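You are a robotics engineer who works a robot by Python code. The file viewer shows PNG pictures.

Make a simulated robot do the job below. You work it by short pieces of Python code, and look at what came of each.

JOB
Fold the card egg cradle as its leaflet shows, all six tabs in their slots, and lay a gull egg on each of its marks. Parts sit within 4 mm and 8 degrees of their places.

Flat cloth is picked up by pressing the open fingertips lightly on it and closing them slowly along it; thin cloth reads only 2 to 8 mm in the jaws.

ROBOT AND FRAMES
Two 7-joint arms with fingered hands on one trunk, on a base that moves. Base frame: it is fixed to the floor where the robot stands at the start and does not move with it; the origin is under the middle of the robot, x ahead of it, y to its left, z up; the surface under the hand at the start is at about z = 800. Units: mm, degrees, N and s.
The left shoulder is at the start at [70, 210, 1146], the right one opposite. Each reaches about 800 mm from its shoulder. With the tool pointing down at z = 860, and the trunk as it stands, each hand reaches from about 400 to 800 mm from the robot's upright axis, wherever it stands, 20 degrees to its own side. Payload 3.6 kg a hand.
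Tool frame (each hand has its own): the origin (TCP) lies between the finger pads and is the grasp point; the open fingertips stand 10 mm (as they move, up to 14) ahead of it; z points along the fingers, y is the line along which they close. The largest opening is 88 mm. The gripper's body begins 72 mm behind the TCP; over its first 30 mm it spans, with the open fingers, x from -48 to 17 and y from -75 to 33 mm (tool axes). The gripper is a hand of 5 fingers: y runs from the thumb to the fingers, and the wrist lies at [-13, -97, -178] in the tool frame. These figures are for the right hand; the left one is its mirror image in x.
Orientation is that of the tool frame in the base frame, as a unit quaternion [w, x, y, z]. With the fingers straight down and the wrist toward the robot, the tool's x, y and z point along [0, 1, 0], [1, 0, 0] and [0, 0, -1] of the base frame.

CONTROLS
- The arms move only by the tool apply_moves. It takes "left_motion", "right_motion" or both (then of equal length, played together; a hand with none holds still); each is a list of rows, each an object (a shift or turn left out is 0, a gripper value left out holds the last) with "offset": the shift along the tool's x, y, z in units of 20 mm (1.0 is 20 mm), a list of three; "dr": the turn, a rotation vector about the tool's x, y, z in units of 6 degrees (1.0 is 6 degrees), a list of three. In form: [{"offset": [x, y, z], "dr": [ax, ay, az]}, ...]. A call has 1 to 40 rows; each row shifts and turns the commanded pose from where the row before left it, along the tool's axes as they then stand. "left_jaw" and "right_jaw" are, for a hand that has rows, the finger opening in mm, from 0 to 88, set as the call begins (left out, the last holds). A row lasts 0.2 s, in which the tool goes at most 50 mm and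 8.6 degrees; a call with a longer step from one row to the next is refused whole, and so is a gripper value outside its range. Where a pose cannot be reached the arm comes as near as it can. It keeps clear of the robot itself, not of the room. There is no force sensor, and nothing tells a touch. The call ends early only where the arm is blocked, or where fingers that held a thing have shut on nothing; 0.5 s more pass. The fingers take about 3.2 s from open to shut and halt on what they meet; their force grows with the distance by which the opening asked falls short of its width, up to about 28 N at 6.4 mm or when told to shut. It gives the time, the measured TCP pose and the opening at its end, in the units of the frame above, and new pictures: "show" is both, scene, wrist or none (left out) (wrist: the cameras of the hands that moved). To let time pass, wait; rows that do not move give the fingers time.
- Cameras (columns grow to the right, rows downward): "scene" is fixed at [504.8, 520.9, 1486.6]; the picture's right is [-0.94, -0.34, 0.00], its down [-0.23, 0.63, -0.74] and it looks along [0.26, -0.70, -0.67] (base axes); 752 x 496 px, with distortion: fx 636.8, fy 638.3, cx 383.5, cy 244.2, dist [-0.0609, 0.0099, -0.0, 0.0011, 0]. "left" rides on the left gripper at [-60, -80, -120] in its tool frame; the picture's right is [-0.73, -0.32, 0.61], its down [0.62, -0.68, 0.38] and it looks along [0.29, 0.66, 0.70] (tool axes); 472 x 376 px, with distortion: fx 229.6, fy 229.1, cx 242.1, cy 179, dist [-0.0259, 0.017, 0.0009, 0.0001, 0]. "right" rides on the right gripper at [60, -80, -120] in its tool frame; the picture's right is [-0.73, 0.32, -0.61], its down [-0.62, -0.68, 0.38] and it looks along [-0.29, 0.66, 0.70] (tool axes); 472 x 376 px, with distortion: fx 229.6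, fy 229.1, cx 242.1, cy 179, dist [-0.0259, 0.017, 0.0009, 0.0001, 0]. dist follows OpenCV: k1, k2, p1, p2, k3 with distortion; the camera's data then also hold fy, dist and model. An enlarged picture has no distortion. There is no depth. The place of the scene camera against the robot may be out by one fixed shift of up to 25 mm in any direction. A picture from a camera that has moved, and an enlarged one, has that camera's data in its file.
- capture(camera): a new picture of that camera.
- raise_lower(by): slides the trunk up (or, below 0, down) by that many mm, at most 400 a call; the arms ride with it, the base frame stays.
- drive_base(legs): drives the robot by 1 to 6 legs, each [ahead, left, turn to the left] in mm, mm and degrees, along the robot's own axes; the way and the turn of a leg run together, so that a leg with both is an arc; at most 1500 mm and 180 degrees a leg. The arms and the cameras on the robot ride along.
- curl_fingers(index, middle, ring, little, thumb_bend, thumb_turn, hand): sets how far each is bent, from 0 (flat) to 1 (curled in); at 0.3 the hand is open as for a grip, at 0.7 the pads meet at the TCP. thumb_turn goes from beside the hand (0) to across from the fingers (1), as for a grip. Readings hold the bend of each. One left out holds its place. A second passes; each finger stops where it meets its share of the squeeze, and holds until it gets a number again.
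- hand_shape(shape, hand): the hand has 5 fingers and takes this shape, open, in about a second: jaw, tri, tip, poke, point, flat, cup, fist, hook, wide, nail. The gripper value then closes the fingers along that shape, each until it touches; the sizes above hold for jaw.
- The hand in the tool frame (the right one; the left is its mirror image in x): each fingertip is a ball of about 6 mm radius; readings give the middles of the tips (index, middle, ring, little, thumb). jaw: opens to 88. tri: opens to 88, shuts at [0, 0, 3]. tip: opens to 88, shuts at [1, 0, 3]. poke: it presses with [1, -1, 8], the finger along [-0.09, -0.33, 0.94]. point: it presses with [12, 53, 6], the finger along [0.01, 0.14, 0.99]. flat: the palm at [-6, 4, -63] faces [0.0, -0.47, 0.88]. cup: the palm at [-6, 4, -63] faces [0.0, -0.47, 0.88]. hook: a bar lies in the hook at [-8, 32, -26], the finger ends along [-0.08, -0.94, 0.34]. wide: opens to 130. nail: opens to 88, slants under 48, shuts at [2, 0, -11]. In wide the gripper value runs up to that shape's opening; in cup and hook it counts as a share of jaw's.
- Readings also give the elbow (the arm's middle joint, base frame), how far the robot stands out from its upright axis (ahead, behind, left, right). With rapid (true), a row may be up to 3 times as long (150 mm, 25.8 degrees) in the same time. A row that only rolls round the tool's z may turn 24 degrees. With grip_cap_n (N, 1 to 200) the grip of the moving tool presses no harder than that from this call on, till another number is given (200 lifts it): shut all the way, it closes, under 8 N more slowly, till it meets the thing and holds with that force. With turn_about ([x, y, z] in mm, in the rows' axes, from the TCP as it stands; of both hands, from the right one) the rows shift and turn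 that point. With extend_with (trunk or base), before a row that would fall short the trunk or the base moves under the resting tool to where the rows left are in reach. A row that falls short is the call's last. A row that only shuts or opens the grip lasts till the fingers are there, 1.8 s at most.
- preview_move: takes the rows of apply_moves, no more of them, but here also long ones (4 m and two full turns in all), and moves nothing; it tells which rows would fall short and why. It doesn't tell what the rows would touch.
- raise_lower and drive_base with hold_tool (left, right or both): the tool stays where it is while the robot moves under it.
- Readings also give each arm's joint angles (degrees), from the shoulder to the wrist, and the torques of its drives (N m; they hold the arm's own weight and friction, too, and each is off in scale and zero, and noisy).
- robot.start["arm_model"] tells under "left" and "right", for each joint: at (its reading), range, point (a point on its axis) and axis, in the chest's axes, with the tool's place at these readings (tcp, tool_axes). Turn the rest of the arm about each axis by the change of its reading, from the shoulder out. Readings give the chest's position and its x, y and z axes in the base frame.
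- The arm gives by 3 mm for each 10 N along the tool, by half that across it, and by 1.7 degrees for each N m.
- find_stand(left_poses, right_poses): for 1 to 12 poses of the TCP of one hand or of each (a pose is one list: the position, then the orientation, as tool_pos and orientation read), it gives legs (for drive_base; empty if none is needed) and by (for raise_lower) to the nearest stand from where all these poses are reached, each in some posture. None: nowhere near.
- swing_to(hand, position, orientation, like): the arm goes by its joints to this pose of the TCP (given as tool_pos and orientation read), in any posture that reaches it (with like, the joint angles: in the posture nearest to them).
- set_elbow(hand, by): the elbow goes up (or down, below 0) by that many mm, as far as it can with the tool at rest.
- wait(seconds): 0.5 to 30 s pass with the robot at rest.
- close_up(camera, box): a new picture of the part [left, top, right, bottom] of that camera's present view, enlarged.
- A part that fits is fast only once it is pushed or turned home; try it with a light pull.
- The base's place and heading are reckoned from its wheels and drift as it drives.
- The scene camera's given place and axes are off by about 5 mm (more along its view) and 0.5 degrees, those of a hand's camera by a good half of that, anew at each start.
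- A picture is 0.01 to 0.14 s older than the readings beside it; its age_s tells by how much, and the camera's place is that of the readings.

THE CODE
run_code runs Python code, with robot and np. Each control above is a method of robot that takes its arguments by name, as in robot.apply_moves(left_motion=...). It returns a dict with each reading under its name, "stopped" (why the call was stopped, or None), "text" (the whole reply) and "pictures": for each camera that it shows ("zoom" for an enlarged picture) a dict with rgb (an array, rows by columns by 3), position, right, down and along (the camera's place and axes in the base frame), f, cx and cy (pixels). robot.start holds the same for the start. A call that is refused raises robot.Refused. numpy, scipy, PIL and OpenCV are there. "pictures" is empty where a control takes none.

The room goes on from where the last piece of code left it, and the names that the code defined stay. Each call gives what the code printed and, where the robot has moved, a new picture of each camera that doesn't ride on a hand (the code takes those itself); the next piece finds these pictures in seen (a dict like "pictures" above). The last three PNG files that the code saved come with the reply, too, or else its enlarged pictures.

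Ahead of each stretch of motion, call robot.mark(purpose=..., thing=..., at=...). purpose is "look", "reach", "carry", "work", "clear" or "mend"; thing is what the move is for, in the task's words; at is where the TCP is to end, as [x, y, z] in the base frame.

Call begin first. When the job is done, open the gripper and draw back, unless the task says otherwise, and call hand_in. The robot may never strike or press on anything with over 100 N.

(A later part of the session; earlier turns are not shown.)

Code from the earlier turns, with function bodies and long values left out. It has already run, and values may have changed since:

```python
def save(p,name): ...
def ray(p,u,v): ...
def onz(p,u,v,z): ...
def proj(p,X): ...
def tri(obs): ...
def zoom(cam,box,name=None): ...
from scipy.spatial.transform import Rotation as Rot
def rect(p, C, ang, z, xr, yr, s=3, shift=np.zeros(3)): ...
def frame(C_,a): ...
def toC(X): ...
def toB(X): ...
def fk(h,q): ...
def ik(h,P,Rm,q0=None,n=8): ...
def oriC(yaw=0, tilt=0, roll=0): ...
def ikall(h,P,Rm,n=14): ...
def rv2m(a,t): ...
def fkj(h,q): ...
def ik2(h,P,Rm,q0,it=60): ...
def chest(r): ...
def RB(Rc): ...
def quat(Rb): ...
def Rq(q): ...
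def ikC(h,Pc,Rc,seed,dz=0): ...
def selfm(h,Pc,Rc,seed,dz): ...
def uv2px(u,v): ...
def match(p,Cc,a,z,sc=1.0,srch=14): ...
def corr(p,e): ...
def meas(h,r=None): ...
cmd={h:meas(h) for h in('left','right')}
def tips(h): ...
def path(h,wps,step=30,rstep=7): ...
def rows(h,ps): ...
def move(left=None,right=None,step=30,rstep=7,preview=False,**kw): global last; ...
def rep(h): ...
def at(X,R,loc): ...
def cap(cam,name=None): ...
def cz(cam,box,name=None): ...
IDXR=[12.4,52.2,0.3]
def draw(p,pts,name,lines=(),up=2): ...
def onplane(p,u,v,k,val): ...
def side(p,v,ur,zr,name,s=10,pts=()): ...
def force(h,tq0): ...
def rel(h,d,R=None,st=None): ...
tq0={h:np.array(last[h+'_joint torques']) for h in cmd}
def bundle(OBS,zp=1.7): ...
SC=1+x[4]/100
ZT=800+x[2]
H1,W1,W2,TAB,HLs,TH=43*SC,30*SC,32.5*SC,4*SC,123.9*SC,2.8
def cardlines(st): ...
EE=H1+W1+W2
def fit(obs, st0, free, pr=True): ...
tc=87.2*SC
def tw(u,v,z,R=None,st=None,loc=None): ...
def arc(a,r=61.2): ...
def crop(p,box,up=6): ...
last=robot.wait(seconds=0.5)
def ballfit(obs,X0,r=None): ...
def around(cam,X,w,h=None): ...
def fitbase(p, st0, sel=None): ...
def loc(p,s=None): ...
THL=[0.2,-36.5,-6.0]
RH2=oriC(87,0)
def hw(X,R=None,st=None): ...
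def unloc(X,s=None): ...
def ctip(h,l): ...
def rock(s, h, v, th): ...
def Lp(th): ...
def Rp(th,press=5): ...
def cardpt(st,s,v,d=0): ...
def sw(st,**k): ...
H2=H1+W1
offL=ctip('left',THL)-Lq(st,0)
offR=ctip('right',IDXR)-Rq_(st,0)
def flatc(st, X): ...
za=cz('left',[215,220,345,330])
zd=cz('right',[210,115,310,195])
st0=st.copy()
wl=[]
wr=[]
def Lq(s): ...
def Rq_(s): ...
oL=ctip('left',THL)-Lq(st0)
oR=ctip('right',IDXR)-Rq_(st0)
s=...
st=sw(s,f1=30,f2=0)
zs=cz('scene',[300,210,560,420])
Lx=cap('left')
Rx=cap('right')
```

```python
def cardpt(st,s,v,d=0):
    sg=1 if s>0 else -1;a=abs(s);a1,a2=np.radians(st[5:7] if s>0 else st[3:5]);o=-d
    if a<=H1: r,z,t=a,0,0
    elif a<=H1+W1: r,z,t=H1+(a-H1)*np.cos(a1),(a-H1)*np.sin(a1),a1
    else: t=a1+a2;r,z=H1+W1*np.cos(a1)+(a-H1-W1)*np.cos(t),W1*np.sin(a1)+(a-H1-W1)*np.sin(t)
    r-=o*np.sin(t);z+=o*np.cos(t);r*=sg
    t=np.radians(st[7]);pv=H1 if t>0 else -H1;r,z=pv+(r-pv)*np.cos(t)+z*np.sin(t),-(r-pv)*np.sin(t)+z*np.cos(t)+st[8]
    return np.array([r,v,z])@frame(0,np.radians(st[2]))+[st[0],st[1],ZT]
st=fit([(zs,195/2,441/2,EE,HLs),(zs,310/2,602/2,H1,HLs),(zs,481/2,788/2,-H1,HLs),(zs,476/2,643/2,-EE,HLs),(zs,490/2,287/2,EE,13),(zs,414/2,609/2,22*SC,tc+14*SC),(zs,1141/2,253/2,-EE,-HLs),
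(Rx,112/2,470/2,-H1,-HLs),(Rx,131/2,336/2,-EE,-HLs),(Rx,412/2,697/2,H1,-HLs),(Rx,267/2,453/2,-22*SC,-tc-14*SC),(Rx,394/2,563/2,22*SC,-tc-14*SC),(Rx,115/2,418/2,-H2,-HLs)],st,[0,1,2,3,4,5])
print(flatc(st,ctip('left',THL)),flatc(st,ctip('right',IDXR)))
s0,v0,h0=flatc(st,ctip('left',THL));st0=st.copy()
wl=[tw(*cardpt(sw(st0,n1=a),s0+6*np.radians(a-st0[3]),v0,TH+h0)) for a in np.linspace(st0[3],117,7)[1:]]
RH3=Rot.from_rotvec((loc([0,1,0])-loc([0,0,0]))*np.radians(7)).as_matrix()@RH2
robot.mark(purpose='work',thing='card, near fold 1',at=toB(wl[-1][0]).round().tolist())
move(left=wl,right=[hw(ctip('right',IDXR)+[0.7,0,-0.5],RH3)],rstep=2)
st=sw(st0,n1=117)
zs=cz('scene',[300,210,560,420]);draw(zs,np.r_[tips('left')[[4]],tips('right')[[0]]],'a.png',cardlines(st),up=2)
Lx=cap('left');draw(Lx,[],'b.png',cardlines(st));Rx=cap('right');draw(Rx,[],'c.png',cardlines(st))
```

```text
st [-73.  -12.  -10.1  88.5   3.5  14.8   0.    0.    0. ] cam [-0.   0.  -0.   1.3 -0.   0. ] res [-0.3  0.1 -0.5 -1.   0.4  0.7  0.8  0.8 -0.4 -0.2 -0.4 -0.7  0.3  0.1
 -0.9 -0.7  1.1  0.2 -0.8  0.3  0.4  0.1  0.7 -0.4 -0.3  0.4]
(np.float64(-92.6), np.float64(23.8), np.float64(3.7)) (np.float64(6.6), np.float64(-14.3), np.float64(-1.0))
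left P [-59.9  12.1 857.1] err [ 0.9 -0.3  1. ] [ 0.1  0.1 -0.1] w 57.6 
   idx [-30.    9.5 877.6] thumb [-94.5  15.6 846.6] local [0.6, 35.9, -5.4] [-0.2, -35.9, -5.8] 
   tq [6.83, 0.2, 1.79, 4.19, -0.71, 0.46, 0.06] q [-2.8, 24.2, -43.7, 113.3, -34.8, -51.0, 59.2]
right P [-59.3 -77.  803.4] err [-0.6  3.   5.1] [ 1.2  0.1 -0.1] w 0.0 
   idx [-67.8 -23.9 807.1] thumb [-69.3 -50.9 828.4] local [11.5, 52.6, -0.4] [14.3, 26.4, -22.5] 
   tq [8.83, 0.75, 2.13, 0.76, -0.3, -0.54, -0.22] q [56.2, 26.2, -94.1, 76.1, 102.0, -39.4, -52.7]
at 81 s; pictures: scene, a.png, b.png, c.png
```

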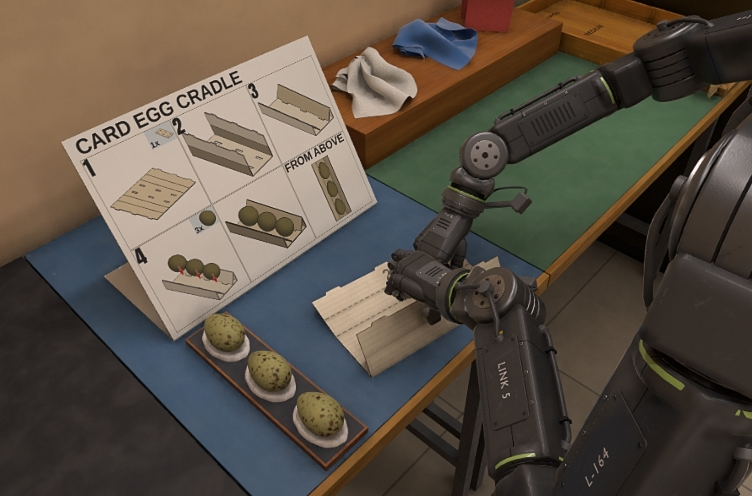

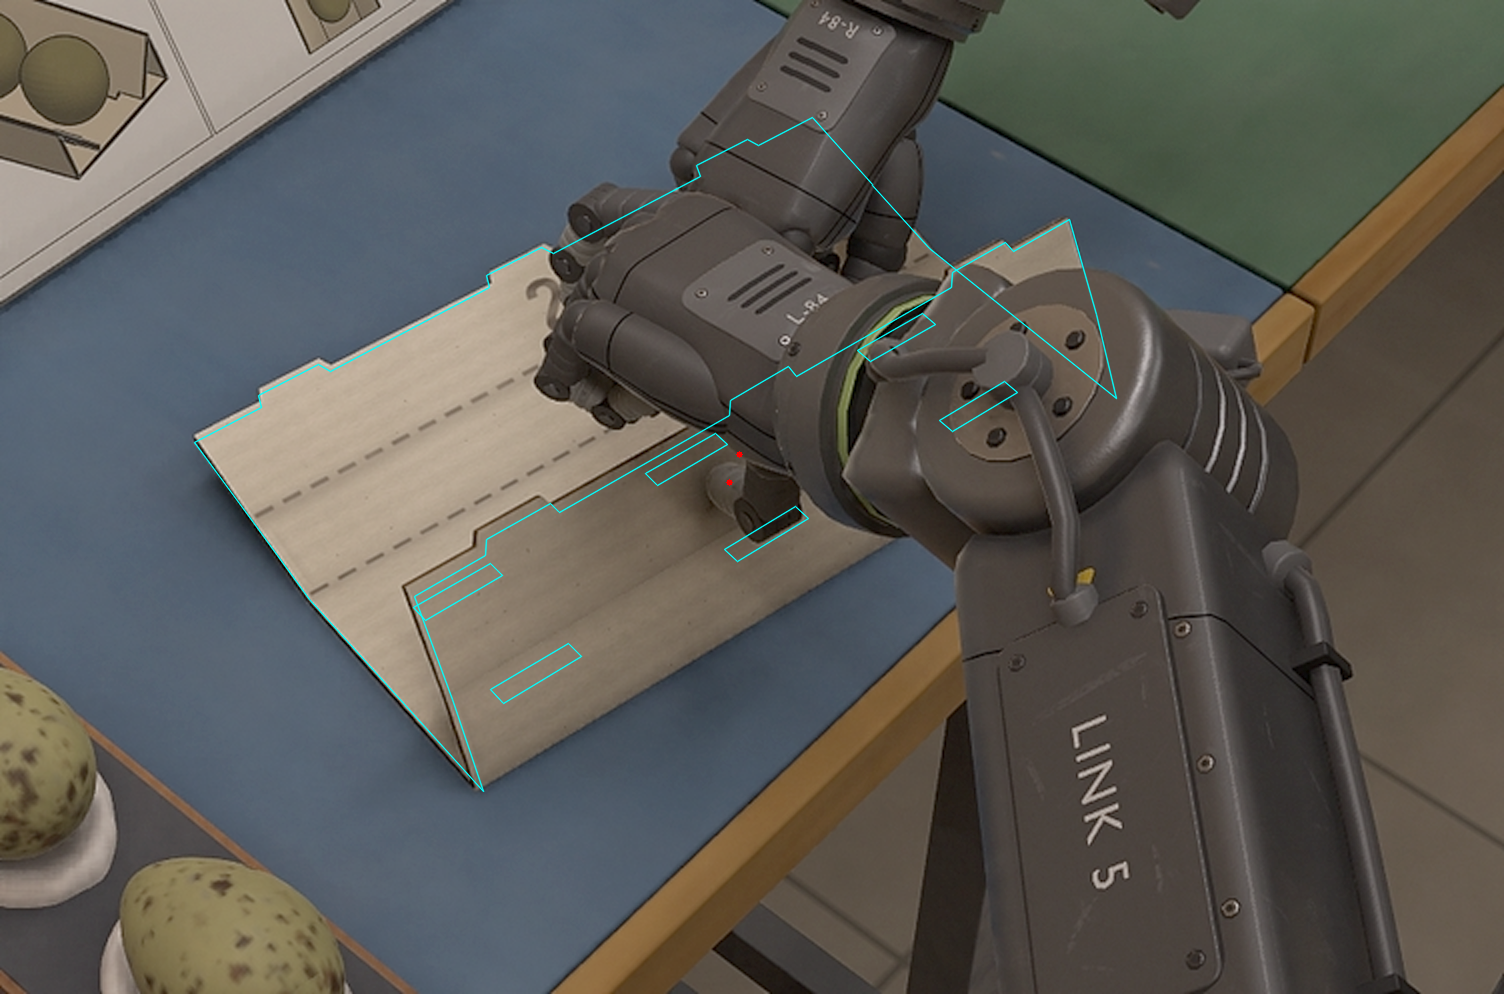

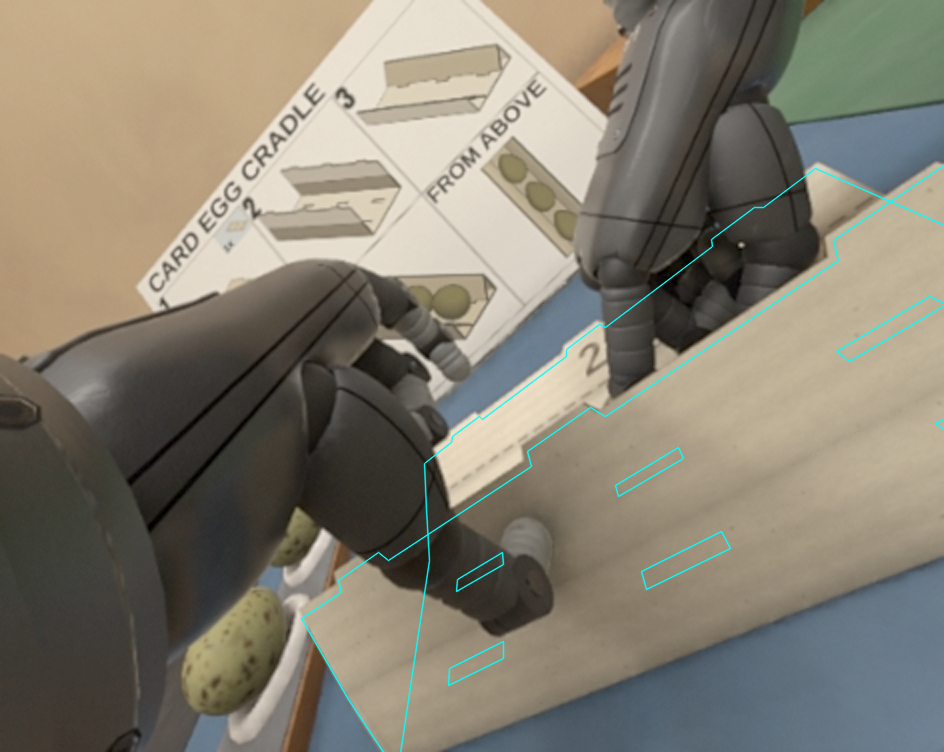

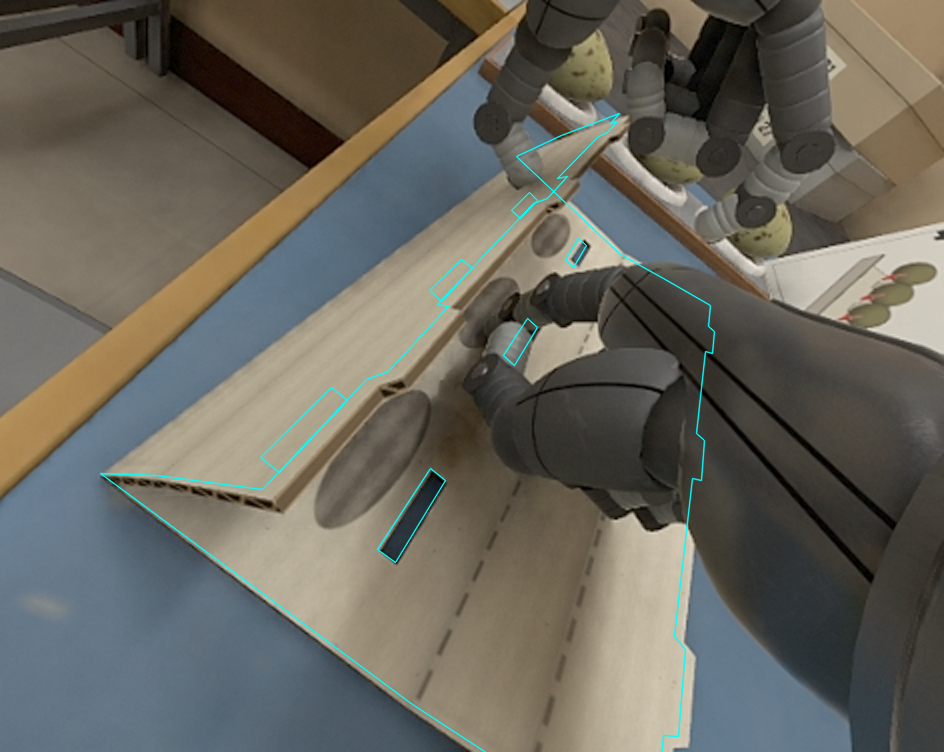

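```python
wl=[tw(*cardpt(sw(st0,n1=a),s,v0,TH+h)) for a,s,h in[(108,-91,4.5),(98,-92,5.5),(88,-94,6.5),(80,-100,7),(76,-115,7),(82,-135,7)]]
robot.mark(purpose='clear',thing='card, near wall',at=toB(wl[-1][0]).round().tolist())
move(left=wl)
st=sw(st0,n1=90,n2=0)
zs=cz('scene',[300,210,560,420]);draw(zs,np.r_[tips('left')[[4]],tips('right')[[0]]],'a.png',up=2)
z1=cz('scene',[305,295,425,385]);draw(z1,[],'b.png',up=2);Rx=cap('right');draw(Rx,[],'c.png')
```

```text
left P [-94.8  16.3 901.3] err [ 0.3 -2.3 -1.1] [0.1 0.  0. ] w 57.6 
   idx [-65.   13.7 921.9] thumb [-129.4   19.7  890.8] local [0.6, 35.9, -5.4] [-0.2, -35.9, -5.8] 
   tq [5.05, 0.68, 1.4, 5.34, -0.6, 0.31, -0.01] q [-6.8, 27.8, -44.0, 126.6, -33.9, -58.8, 55.5]
at 82 s; pictures: scene, a.png, b.png, c.png
```

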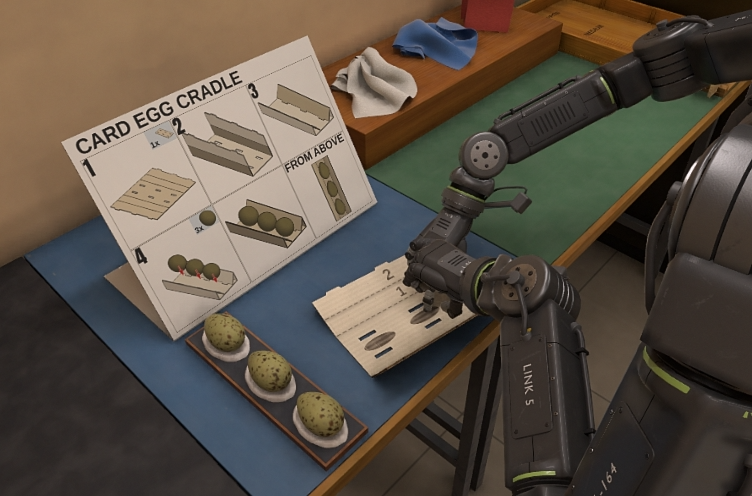

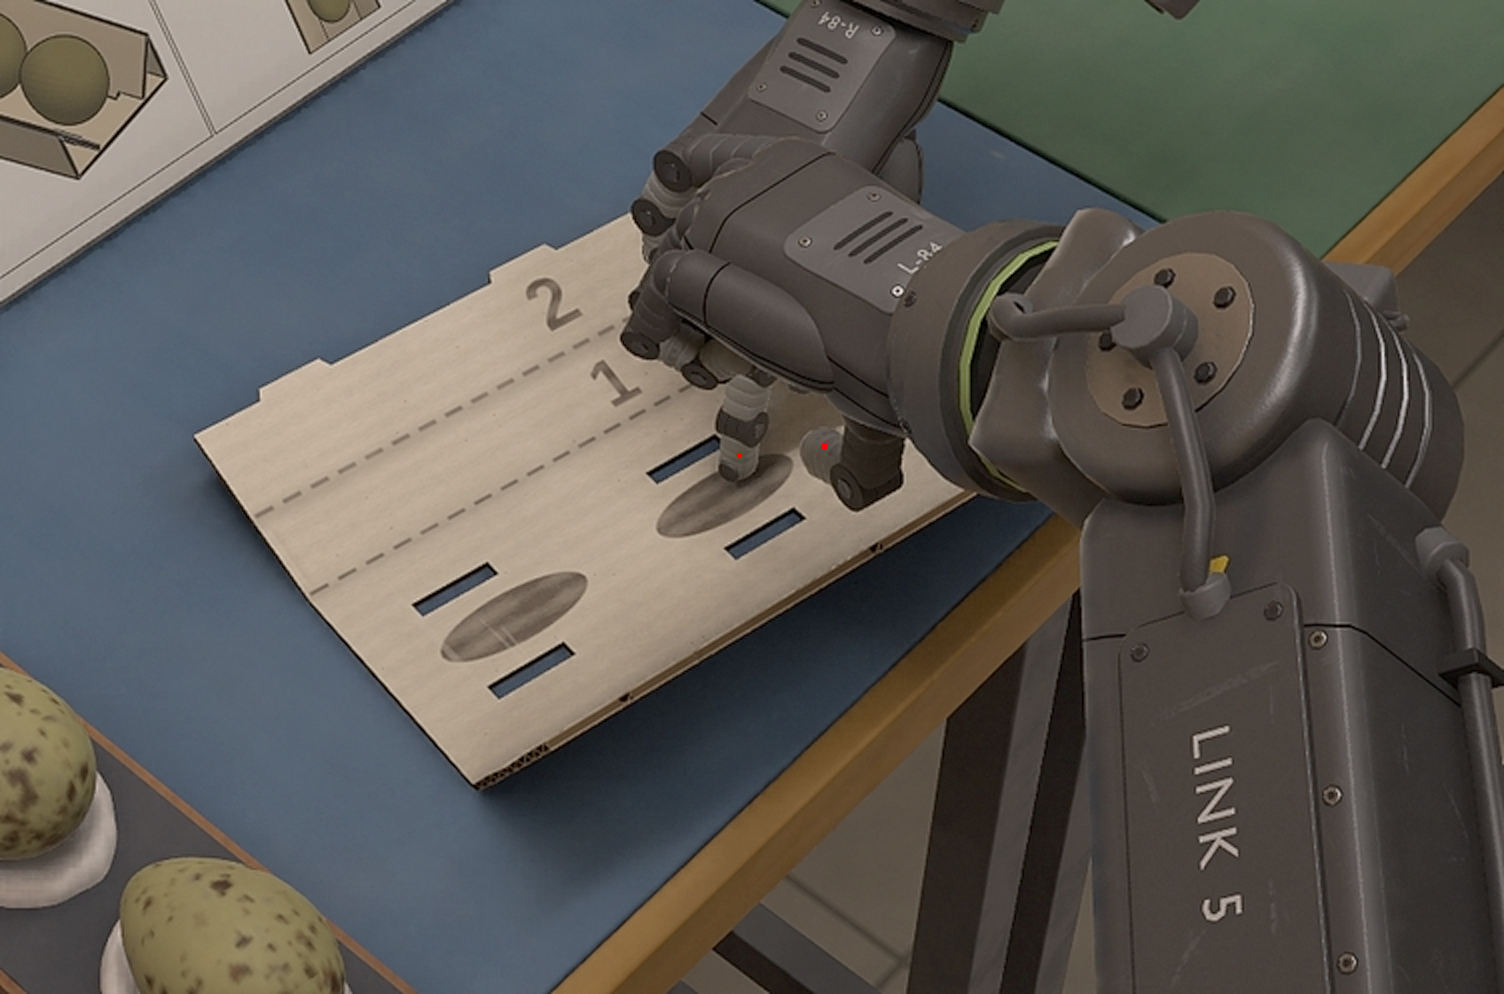

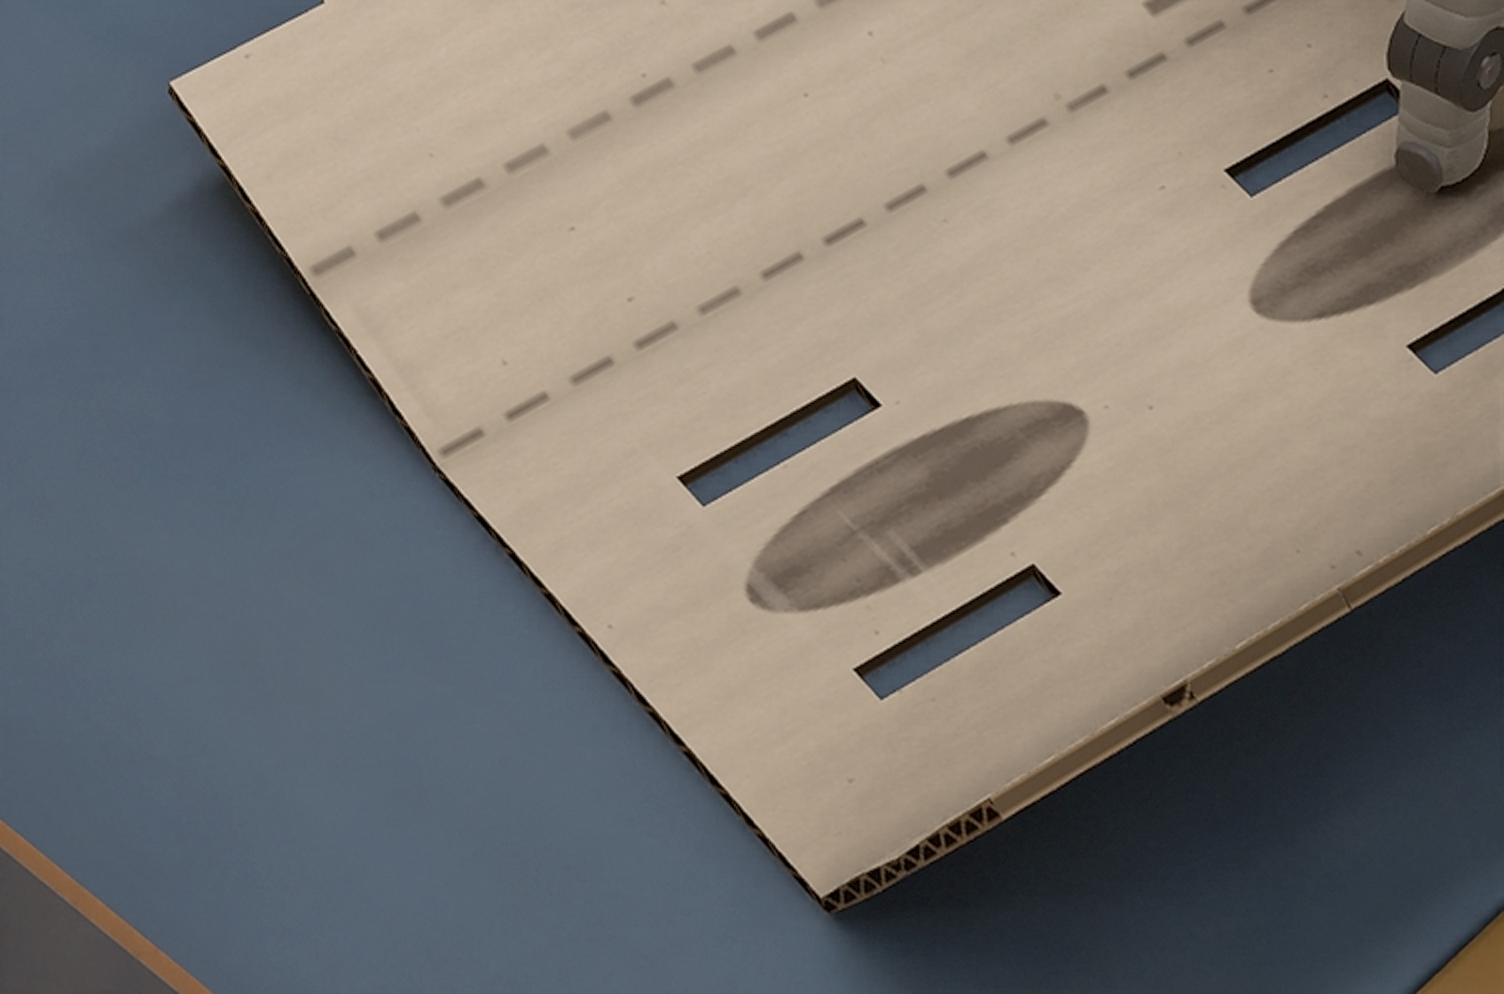

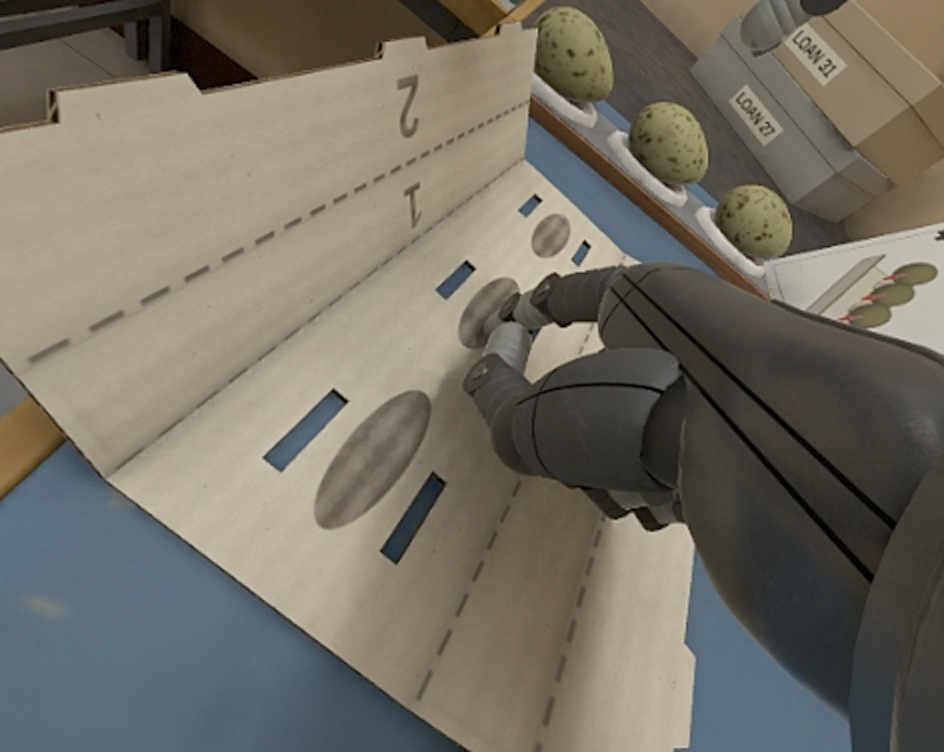

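```python
PD=1.4
def cardpt(st,s,v,d=0):
    sg=1 if s>0 else -1;a=abs(s);a1,a2=np.radians(st[5:7] if s>0 else st[3:5]);o=PD-d
    if a<=H1: r,z,t=a,0,0
    elif a<=H1+W1: r,z,t=H1+(a-H1)*np.cos(a1),(a-H1)*np.sin(a1),a1
    else: t=a1+a2;r,z=H1+W1*np.cos(a1)+(a-H1-W1)*np.cos(t),W1*np.sin(a1)+(a-H1-W1)*np.sin(t)
    r-=o*np.sin(t);z+=o*np.cos(t);r*=sg
    t=np.radians(st[7]);pv=H1 if t>0 else -H1;r,z=pv+(r-pv)*np.cos(t)+z*np.sin(t),-(r-pv)*np.sin(t)+z*np.cos(t)+st[8]
    return np.array([r,v,z])@frame(0,np.radians(st[2]))+[st[0],st[1],ZT-PD]
st=fit([(z1,169/2,83/2,EE,HLs),(z1,992/2,800/2,-EE,HLs),(z1,1000/2,820/2,-EE,HLs,2.8),(z1,677/2,478/2,22*SC,tc+14*SC),(z1,881/2,699/2,-22*SC,tc+14*SC),(z1,1436/2,373/2,-22*SC,14*SC),(z1,1225/2,172/2,22*SC,14*SC),(zs,490/2,281/2,EE,13),
(Rx,536/2,30/2,-EE,HLs),(Rx,60/2,122/2,-EE,-tc-13),(Rx,203/2,93/2,-EE,-tc+13),(Rx,263/2,457/2,-22*SC,-tc-14*SC),(Rx,395/2,565/2,22*SC,-tc-14*SC),(Rx,19/2,369/2,-H2,-HLs)],sw(st,n1=55),[0,1,2,3,4,5])
for dz in(0,60):
  for Pc,tl in [([76,-60,819],3),([-12,-60,860],10),([60,-60,835],25),([90,-60,880],15),([30,-60,817],14),([-85,-60,865],10),([-30,-60,815],-8),([-75,-60,830],-8)]:
    q,e,mg,el=ikC('left',loc(Pc),oriC(st[2],tl),last['left_joint angles'],dz);print(dz,Pc,tl,q.round(),round(e,1),round(mg))
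```

```text
st [-72.6 -12.  -10.8  60.8  -3.8  16.    0.    0.    0. ] cam [-0.1  0.  -0.   0.1 -0.   0.   0.2 -0.9  2.7] res [ 0.4 -0.2 -0.3  0.2  0.2  0.4 -0.2 -0.4  0.1  0.1 -0.2  0.1 -0.5 -0.6
  0.6  0.4  0.3 -0.5  0.4  0.2 -0.3  0.7 -0.8 -0.6  0.5 -0.3 -0.2  0.3]
0 [76, -60, 819] 3 [ 24.  10. -55.  88.  -4. -66.  48.] 0.0 15
0 [-12, -60, 860] 10 [ -8.   1. -36. 114. -24. -64.  26.] 0.0 17
0 [60, -60, 835] 25 [  7.  10. -49.  96. -36. -48.  57.] 0.0 33
0 [90, -60, 880] 15 [ 14.   5. -43.  99. -17. -62.  38.] 0.0 19
0 [30, -60, 817] 14 [  3.   8. -45.  99. -25. -55.  44.] 0.0 26
0 [-85, -60, 865] 10 [-23.   3. -37. 125. -30. -61.  24.] 0.0 19
0 [-30, -60, 815] -8 [ -6.  -6. -30. 105. -17. -75.  17.] 0.0 6
0 [-75, -60, 830] -8 [-16.  -9. -28. 115. -21. -76.  11.] 0.0 5
60 [76, -60, 819] 3 [ 35.  13. -78.  76.   0. -56.  70.] 0.0 25
60 [-12, -60, 860] 10 [ -4.   7. -42. 103. -25. -56.  40.] 0.0 25
60 [60, -60, 835] 25 [ 11.  11. -57.  83. -44. -44.  74.] 0.0 34
60 [90, -60, 880] 15 [ 18.   9. -52.  88. -19. -55.  52.] 0.0 26
60 [30, -60, 817] 14 [  9.  11. -54.  86. -29. -49.  60.] 0.0 32
60 [-85, -60, 865] 10 [-19.   9. -41. 114. -32. -54.  38.] 0.0 27
60 [-30, -60, 815] -8 [  2.   5. -41.  94. -11. -67.  34.] 0.0 14
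60 [-75, -60, 830] -8 [-11.   0. -34. 104. -18. -68.  24.] 0.0 13
at 82 s; pictures: none, as the robot has not moved
```

```python
st=sw(st,n1=59,n2=0)
IXN=[0.5,28.7,-10.0];YW=st[2]
RH2=oriC(YW+80,0)
def iw(p,tl,l,s=None,yaw=0):
    R=oriC(YW+yaw,tl);return (at(loc(p),R,l),R)+((s,) if s else ())
wr=[rel('right',[0,0,20],st=20),hw(loc([-7,-106,820]),st=32),hw(loc([-7,-106,810]),st=12),hw(loc([-7,-107,801]),st=3.2)]
wl=[iw([70,30,910],12,IXN,30),iw([112,-62,860],-6,IXN,28),iw([115,-66,825],-10,IXN,20),iw([115,-66,811],-10,IXN,8)]
move(left=wl,right=wr,preview=True)
robot.mark(purpose='reach',thing='card, far wall',at=toB(wl[-1][0]).round().tolist())
move(left=wl,right=wr,left_jaw=46)
tq0={h:np.array(last[h+'_joint torques']) for h in cmd}
zs=cz('scene',[300,200,560,410]);draw(zs,np.r_[tips('left')[[0,4]],tips('right')[[0]]],'a.png',cardlines(st),up=2)
za=cz('left',[150,110,350,320]);draw(za,tips('left')[[0,4]],'b.png',cardlines(st));Rx=cap('right');draw(Rx,tips('left')[[0,4]],'c.png',cardlines(st))
```

```text
every row is in reach
left fingertips at the last pose, as now bent (base frame): [[735.0, -212.0, 804.0], [713.0, -188.0, 844.0], [719.0, -176.0, 853.0], [724.0, -169.0, 858.0], [678.0, -174.0, 817.0]]
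right fingertips at the last pose, as now bent (base frame): [[607.0, -173.0, 802.0], [580.0, -229.0, 850.0], [588.0, -239.0, 855.0], [595.0, -246.0, 858.0], [585.0, -190.0, 825.0]]
left P [ -0.5 -94.  804.9] err [ 1.  -0.8 -1.2] [ 0.3 -0.2  0.1] w 47.1 
   idx [  29.5 -100.4  810.4] thumb [-26.1 -89.1 820.7] local [-0.7, 29.3, -10.7] [0.1, -28.4, -11.1] 
   tq [13.52, -1.57, 2.74, 4.28, -0.46, 0.28, 0.02] q [35.0, 7.3, -61.6, 76.2, 13.5, -70.0, 47.9]
right P [-107.9 -167.1  804.7] err [-1.5  1.9  3.4] [ 1.1 -0.1 -0. ] w 0.0 
   idx [ -99.3 -111.9  807.1] thumb [-111.9 -137.8  827.8] local [11.6, 54.7, -1.3] [14.3, 26.4, -22.5] 
   tq [7.56, 2.15, 2.5, 0.79, -0.06, -0.49, -0.15] q [54.4, 48.1, -101.1, 103.3, 58.4, -23.5, -5.4]
at 85 s; pictures: scene, a.png, b.png, c.png
```

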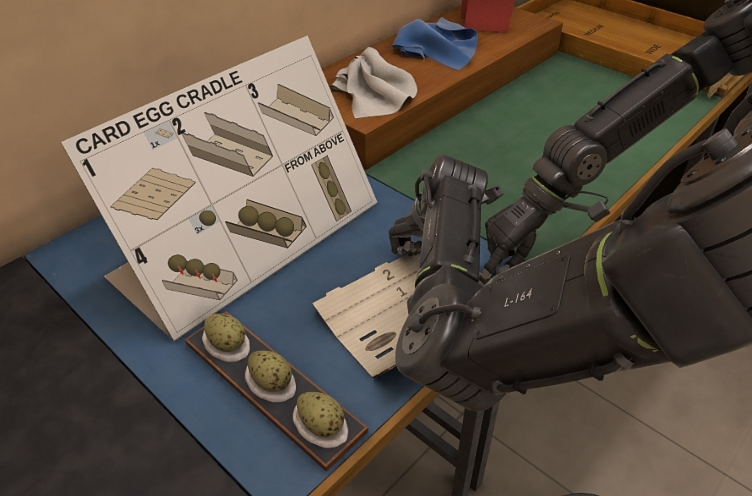

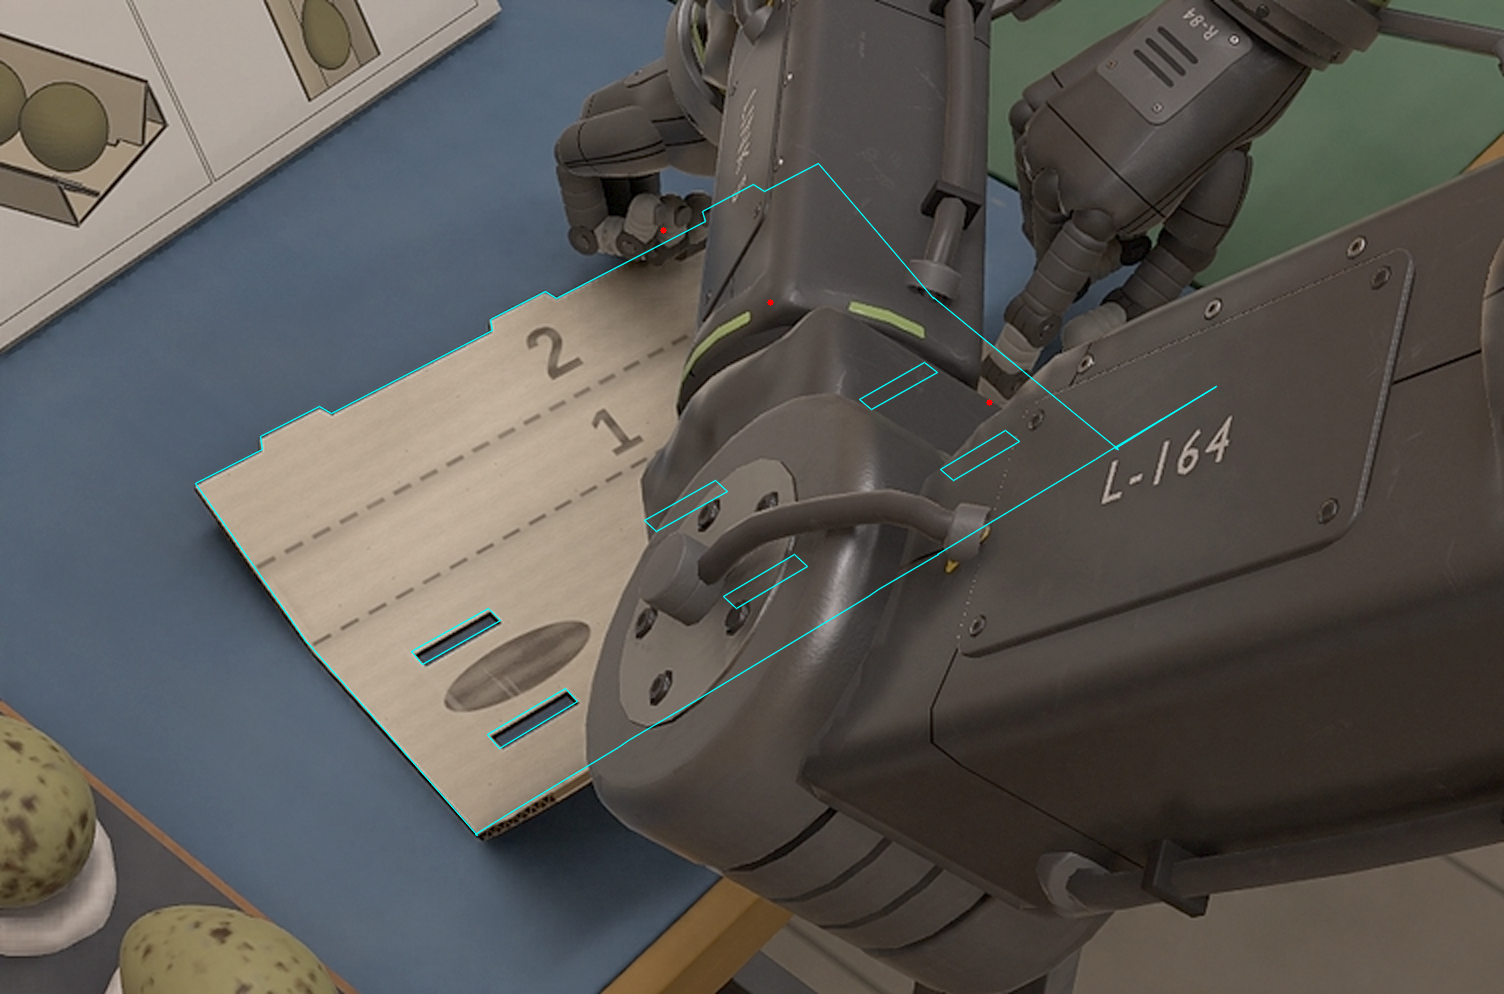

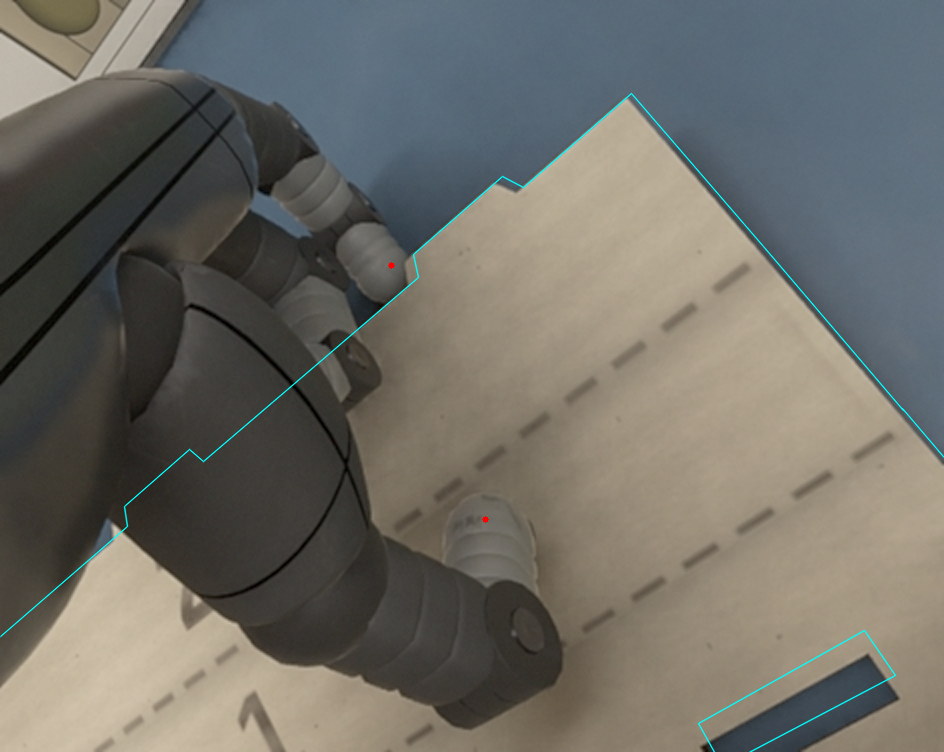

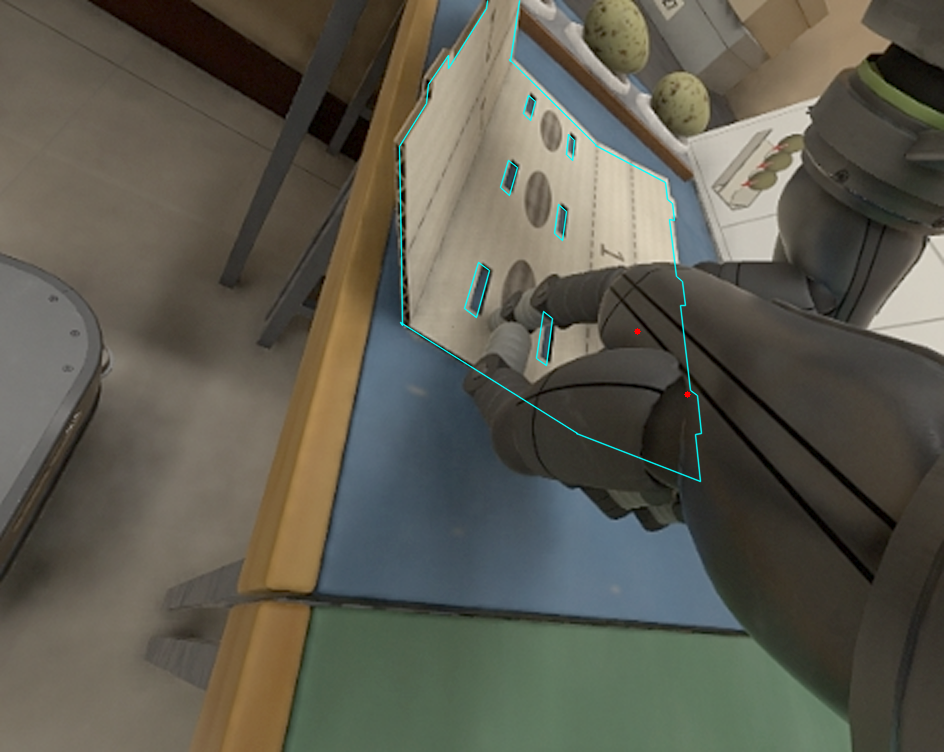

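```python
st0=st.copy()
def iwX(X,tl,l,s=None):
    R=oriC(YW,tl);return (at(X,R,l),R)+((s,) if s else ())
def farp(a,v=-66,pen=2): return iwX(cardpt(sw(st0,f1=a),101-5*np.radians(a-16),v,TH+6-pen),-10+max(0,a-25)*0.14,IXN)
wl=[iw([110,-66,809],-10,IXN),iw([102,-66,809],-10,IXN),farp(19,pen=1)]+[farp(a) for a in(24,31,39,47,55)]
robot.mark(purpose='work',thing='card, far fold 1',at=toB(wl[-1][0]).round().tolist())
move(left=wl,right=[rel('right',[0,-0.5,-2],st=1.2)])
st=sw(st0,f1=53,f2=4)
zs=cz('scene',[300,200,560,410]);draw(zs,np.r_[tips('left')[[0,4]],tips('right')[[0]]],'a.png',cardlines(st),up=2)
Lx=cap('left');draw(Lx,tips('left')[[0,4]],'b.png',cardlines(st));Rx=cap('right');draw(Rx,tips('left')[[0,4]],'c.png',cardlines(st))
```

```text
left P [-33.5 -85.9 833.3] err [ 2.9  0.7 -1.1] [0.1 0.1 0.3] w 47.1 
   idx [ -1.  -92.3 839.7] thumb [-60.1 -80.9 847.3] local [-0.3, 32.3, -9.8] [0.1, -28.4, -11.1] 
   tq [10.59, -1.38, 2.01, 5.11, 0.57, -0.06, -0.01] q [33.5, 14.3, -66.1, 92.3, 10.5, -75.5, 55.8]
right P [-108.  -165.8  804.4] err [-1.6  3.7  5.1] [ 1.6 -0.2  0.2] w 0.0 
   idx [-102.1 -111.7  805.3] thumb [-112.2 -136.7  827.7] local [13.4, 52.7, 0.6] [14.3, 26.4, -22.5] 
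   tq [8.12, 3.79, 1.84, -1.22, -0.34, -1.15, -0.26] q [54.6, 48.1, -101.3, 103.3, 59.2, -22.9, -6.2]
at 87 s; pictures: scene, a.png, b.png, c.png
```

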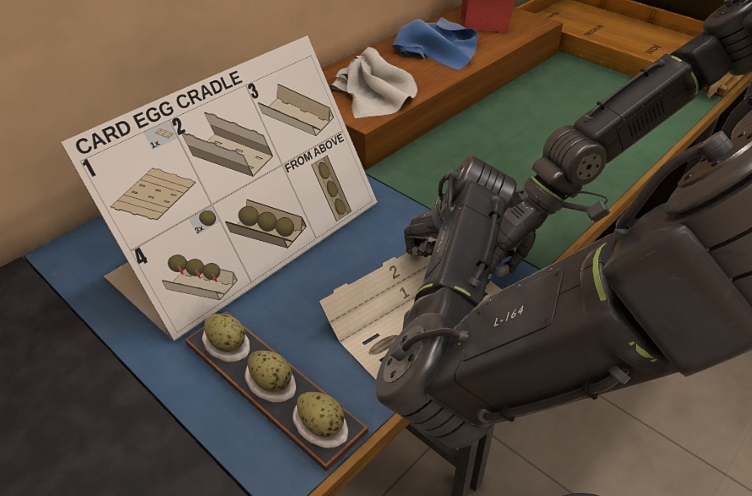

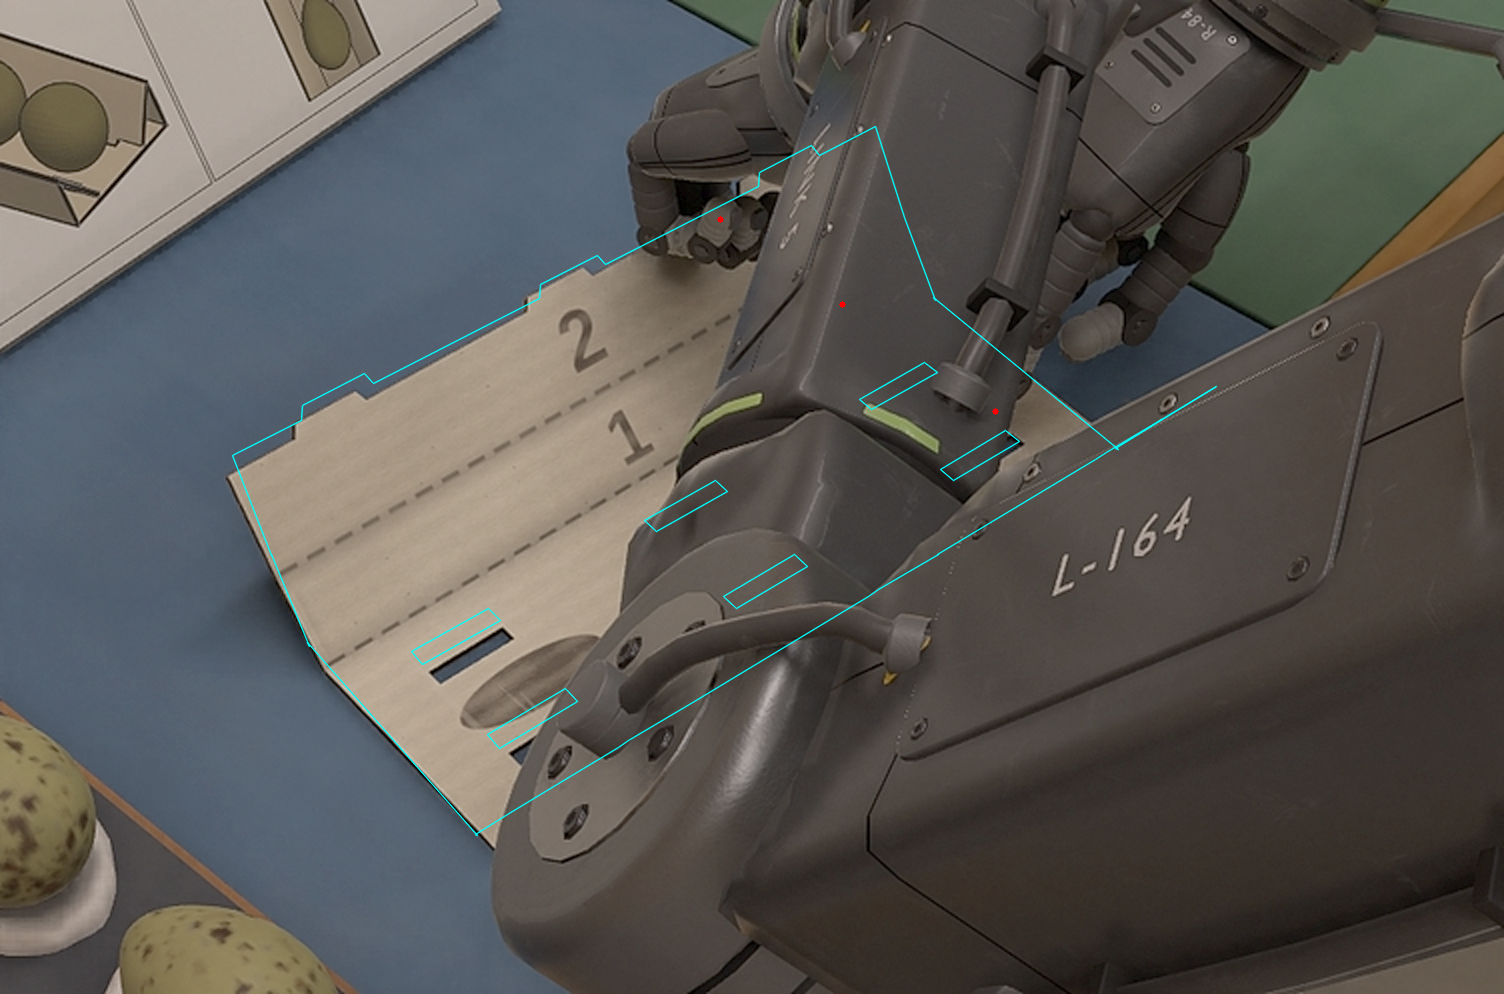

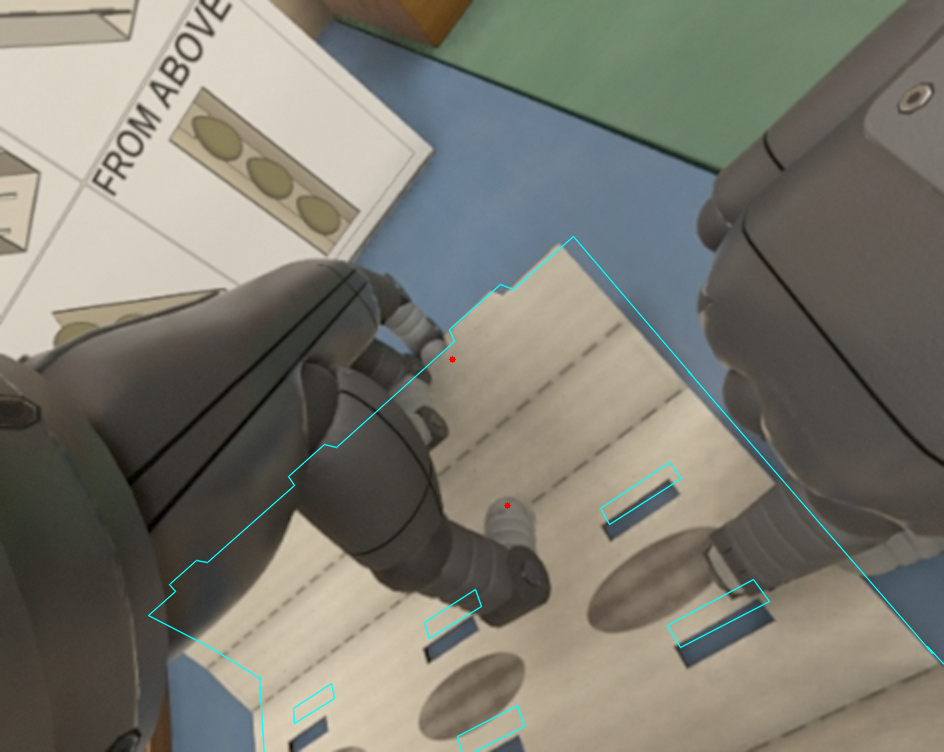

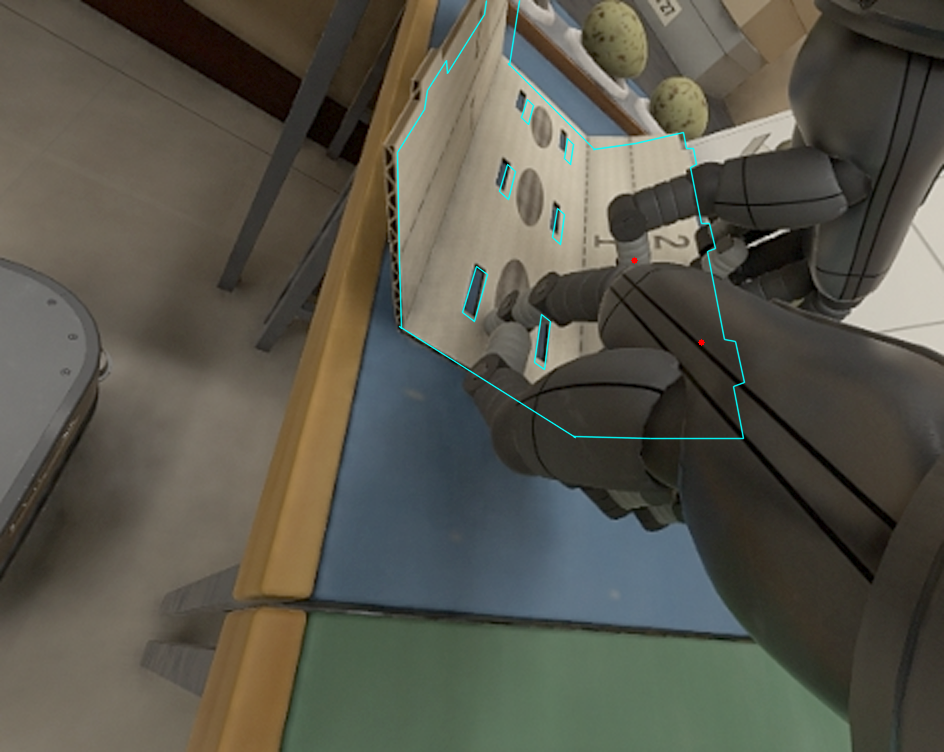

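```python
st=fit([(zs,231/2,476/2,EE,HLs),(zs,328/2,667/2,H1,HLs),(zs,430/2,672/2,22*SC,tc+14*SC),(zs,527/2,310/2,EE,13),
(Lx,558/2,243/2,EE,-HLs),(Lx,603/2,526/2,22*SC,-tc+14*SC),(Lx,774/2,620/2,-22*SC,-tc-14*SC),(Lx,688/2,668/2,-22*SC,-tc+14*SC),(Lx,428/2,662/2,16*SC,14*SC),(Lx,684/2,386/2,H1,-HLs)],st,[0,1,2,5])
print(flatc(st,ctip('left',IXN)))
s0,v0,h0=flatc(st,ctip('left',IXN));st0=st.copy();a0=st[5]
def farp(a):
    R=oriC(YW-(a-a0)*0.12,-5.8+(a-a0)*0.15);return (at(cardpt(sw(st0,f1=a),s0-4*np.radians(a-a0),v0-(a-a0)*0.05,TH+h0),R,IXN),R)
print(farp(a0)[0]-cmd['left'][0])
wl=[farp(a) for a in np.linspace(a0,92,7)[1:]]
robot.mark(purpose='work',thing='card, far fold 1',at=toB(wl[-1][0]).round().tolist())
move(left=wl)
st=sw(st0,f1=92,f2=4)
zs=cz('scene',[300,200,560,410]);draw(zs,np.r_[tips('left')[[0,4]],tips('right')[[0]]],'a.png',cardlines(st),up=2)
Lx=cap('left');draw(Lx,tips('left')[[0,4]],'b.png',cardlines(st));Rx=cap('right');draw(Rx,tips('left')[[0,4]],'c.png',cardlines(st))
```

```text
st [-79.2 -12.1  -8.8  59.    0.   41.2   4.    0.    0. ] cam [-0.  -0.   0.   0.8  3.3  1.1] res [-0.3  0.5 -0.7 -0.8  0.3 -0.4  0.5  1.   0.7  0.9 -1.2 -0.5  0.7 -0.2
 -0.5  0.1  0.2  0.6  0.2 -0.9]
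(np.float64(100.9), np.float64(-67.5), np.float64(1.6))
[ 4.3 -0.6 -4.1]
left P [-72.4 -79.3 845.6] err [2.2 0.9 2.3] [ 0.1 -0.4  0.4] w 43.4 
   idx [-47.7 -87.5 857.6] thumb [-100.   -71.1  855.6] local [-0.9, 26.4, -11.0] [0.1, -28.4, -11.1] 
   tq [6.81, -0.9, 0.93, 4.08, 1.03, 0.37, -0.03] q [28.4, 21.2, -69.2, 105.8, 1.6, -73.1, 57.3]
at 89 s; pictures: scene, a.png, b.png, c.png
```

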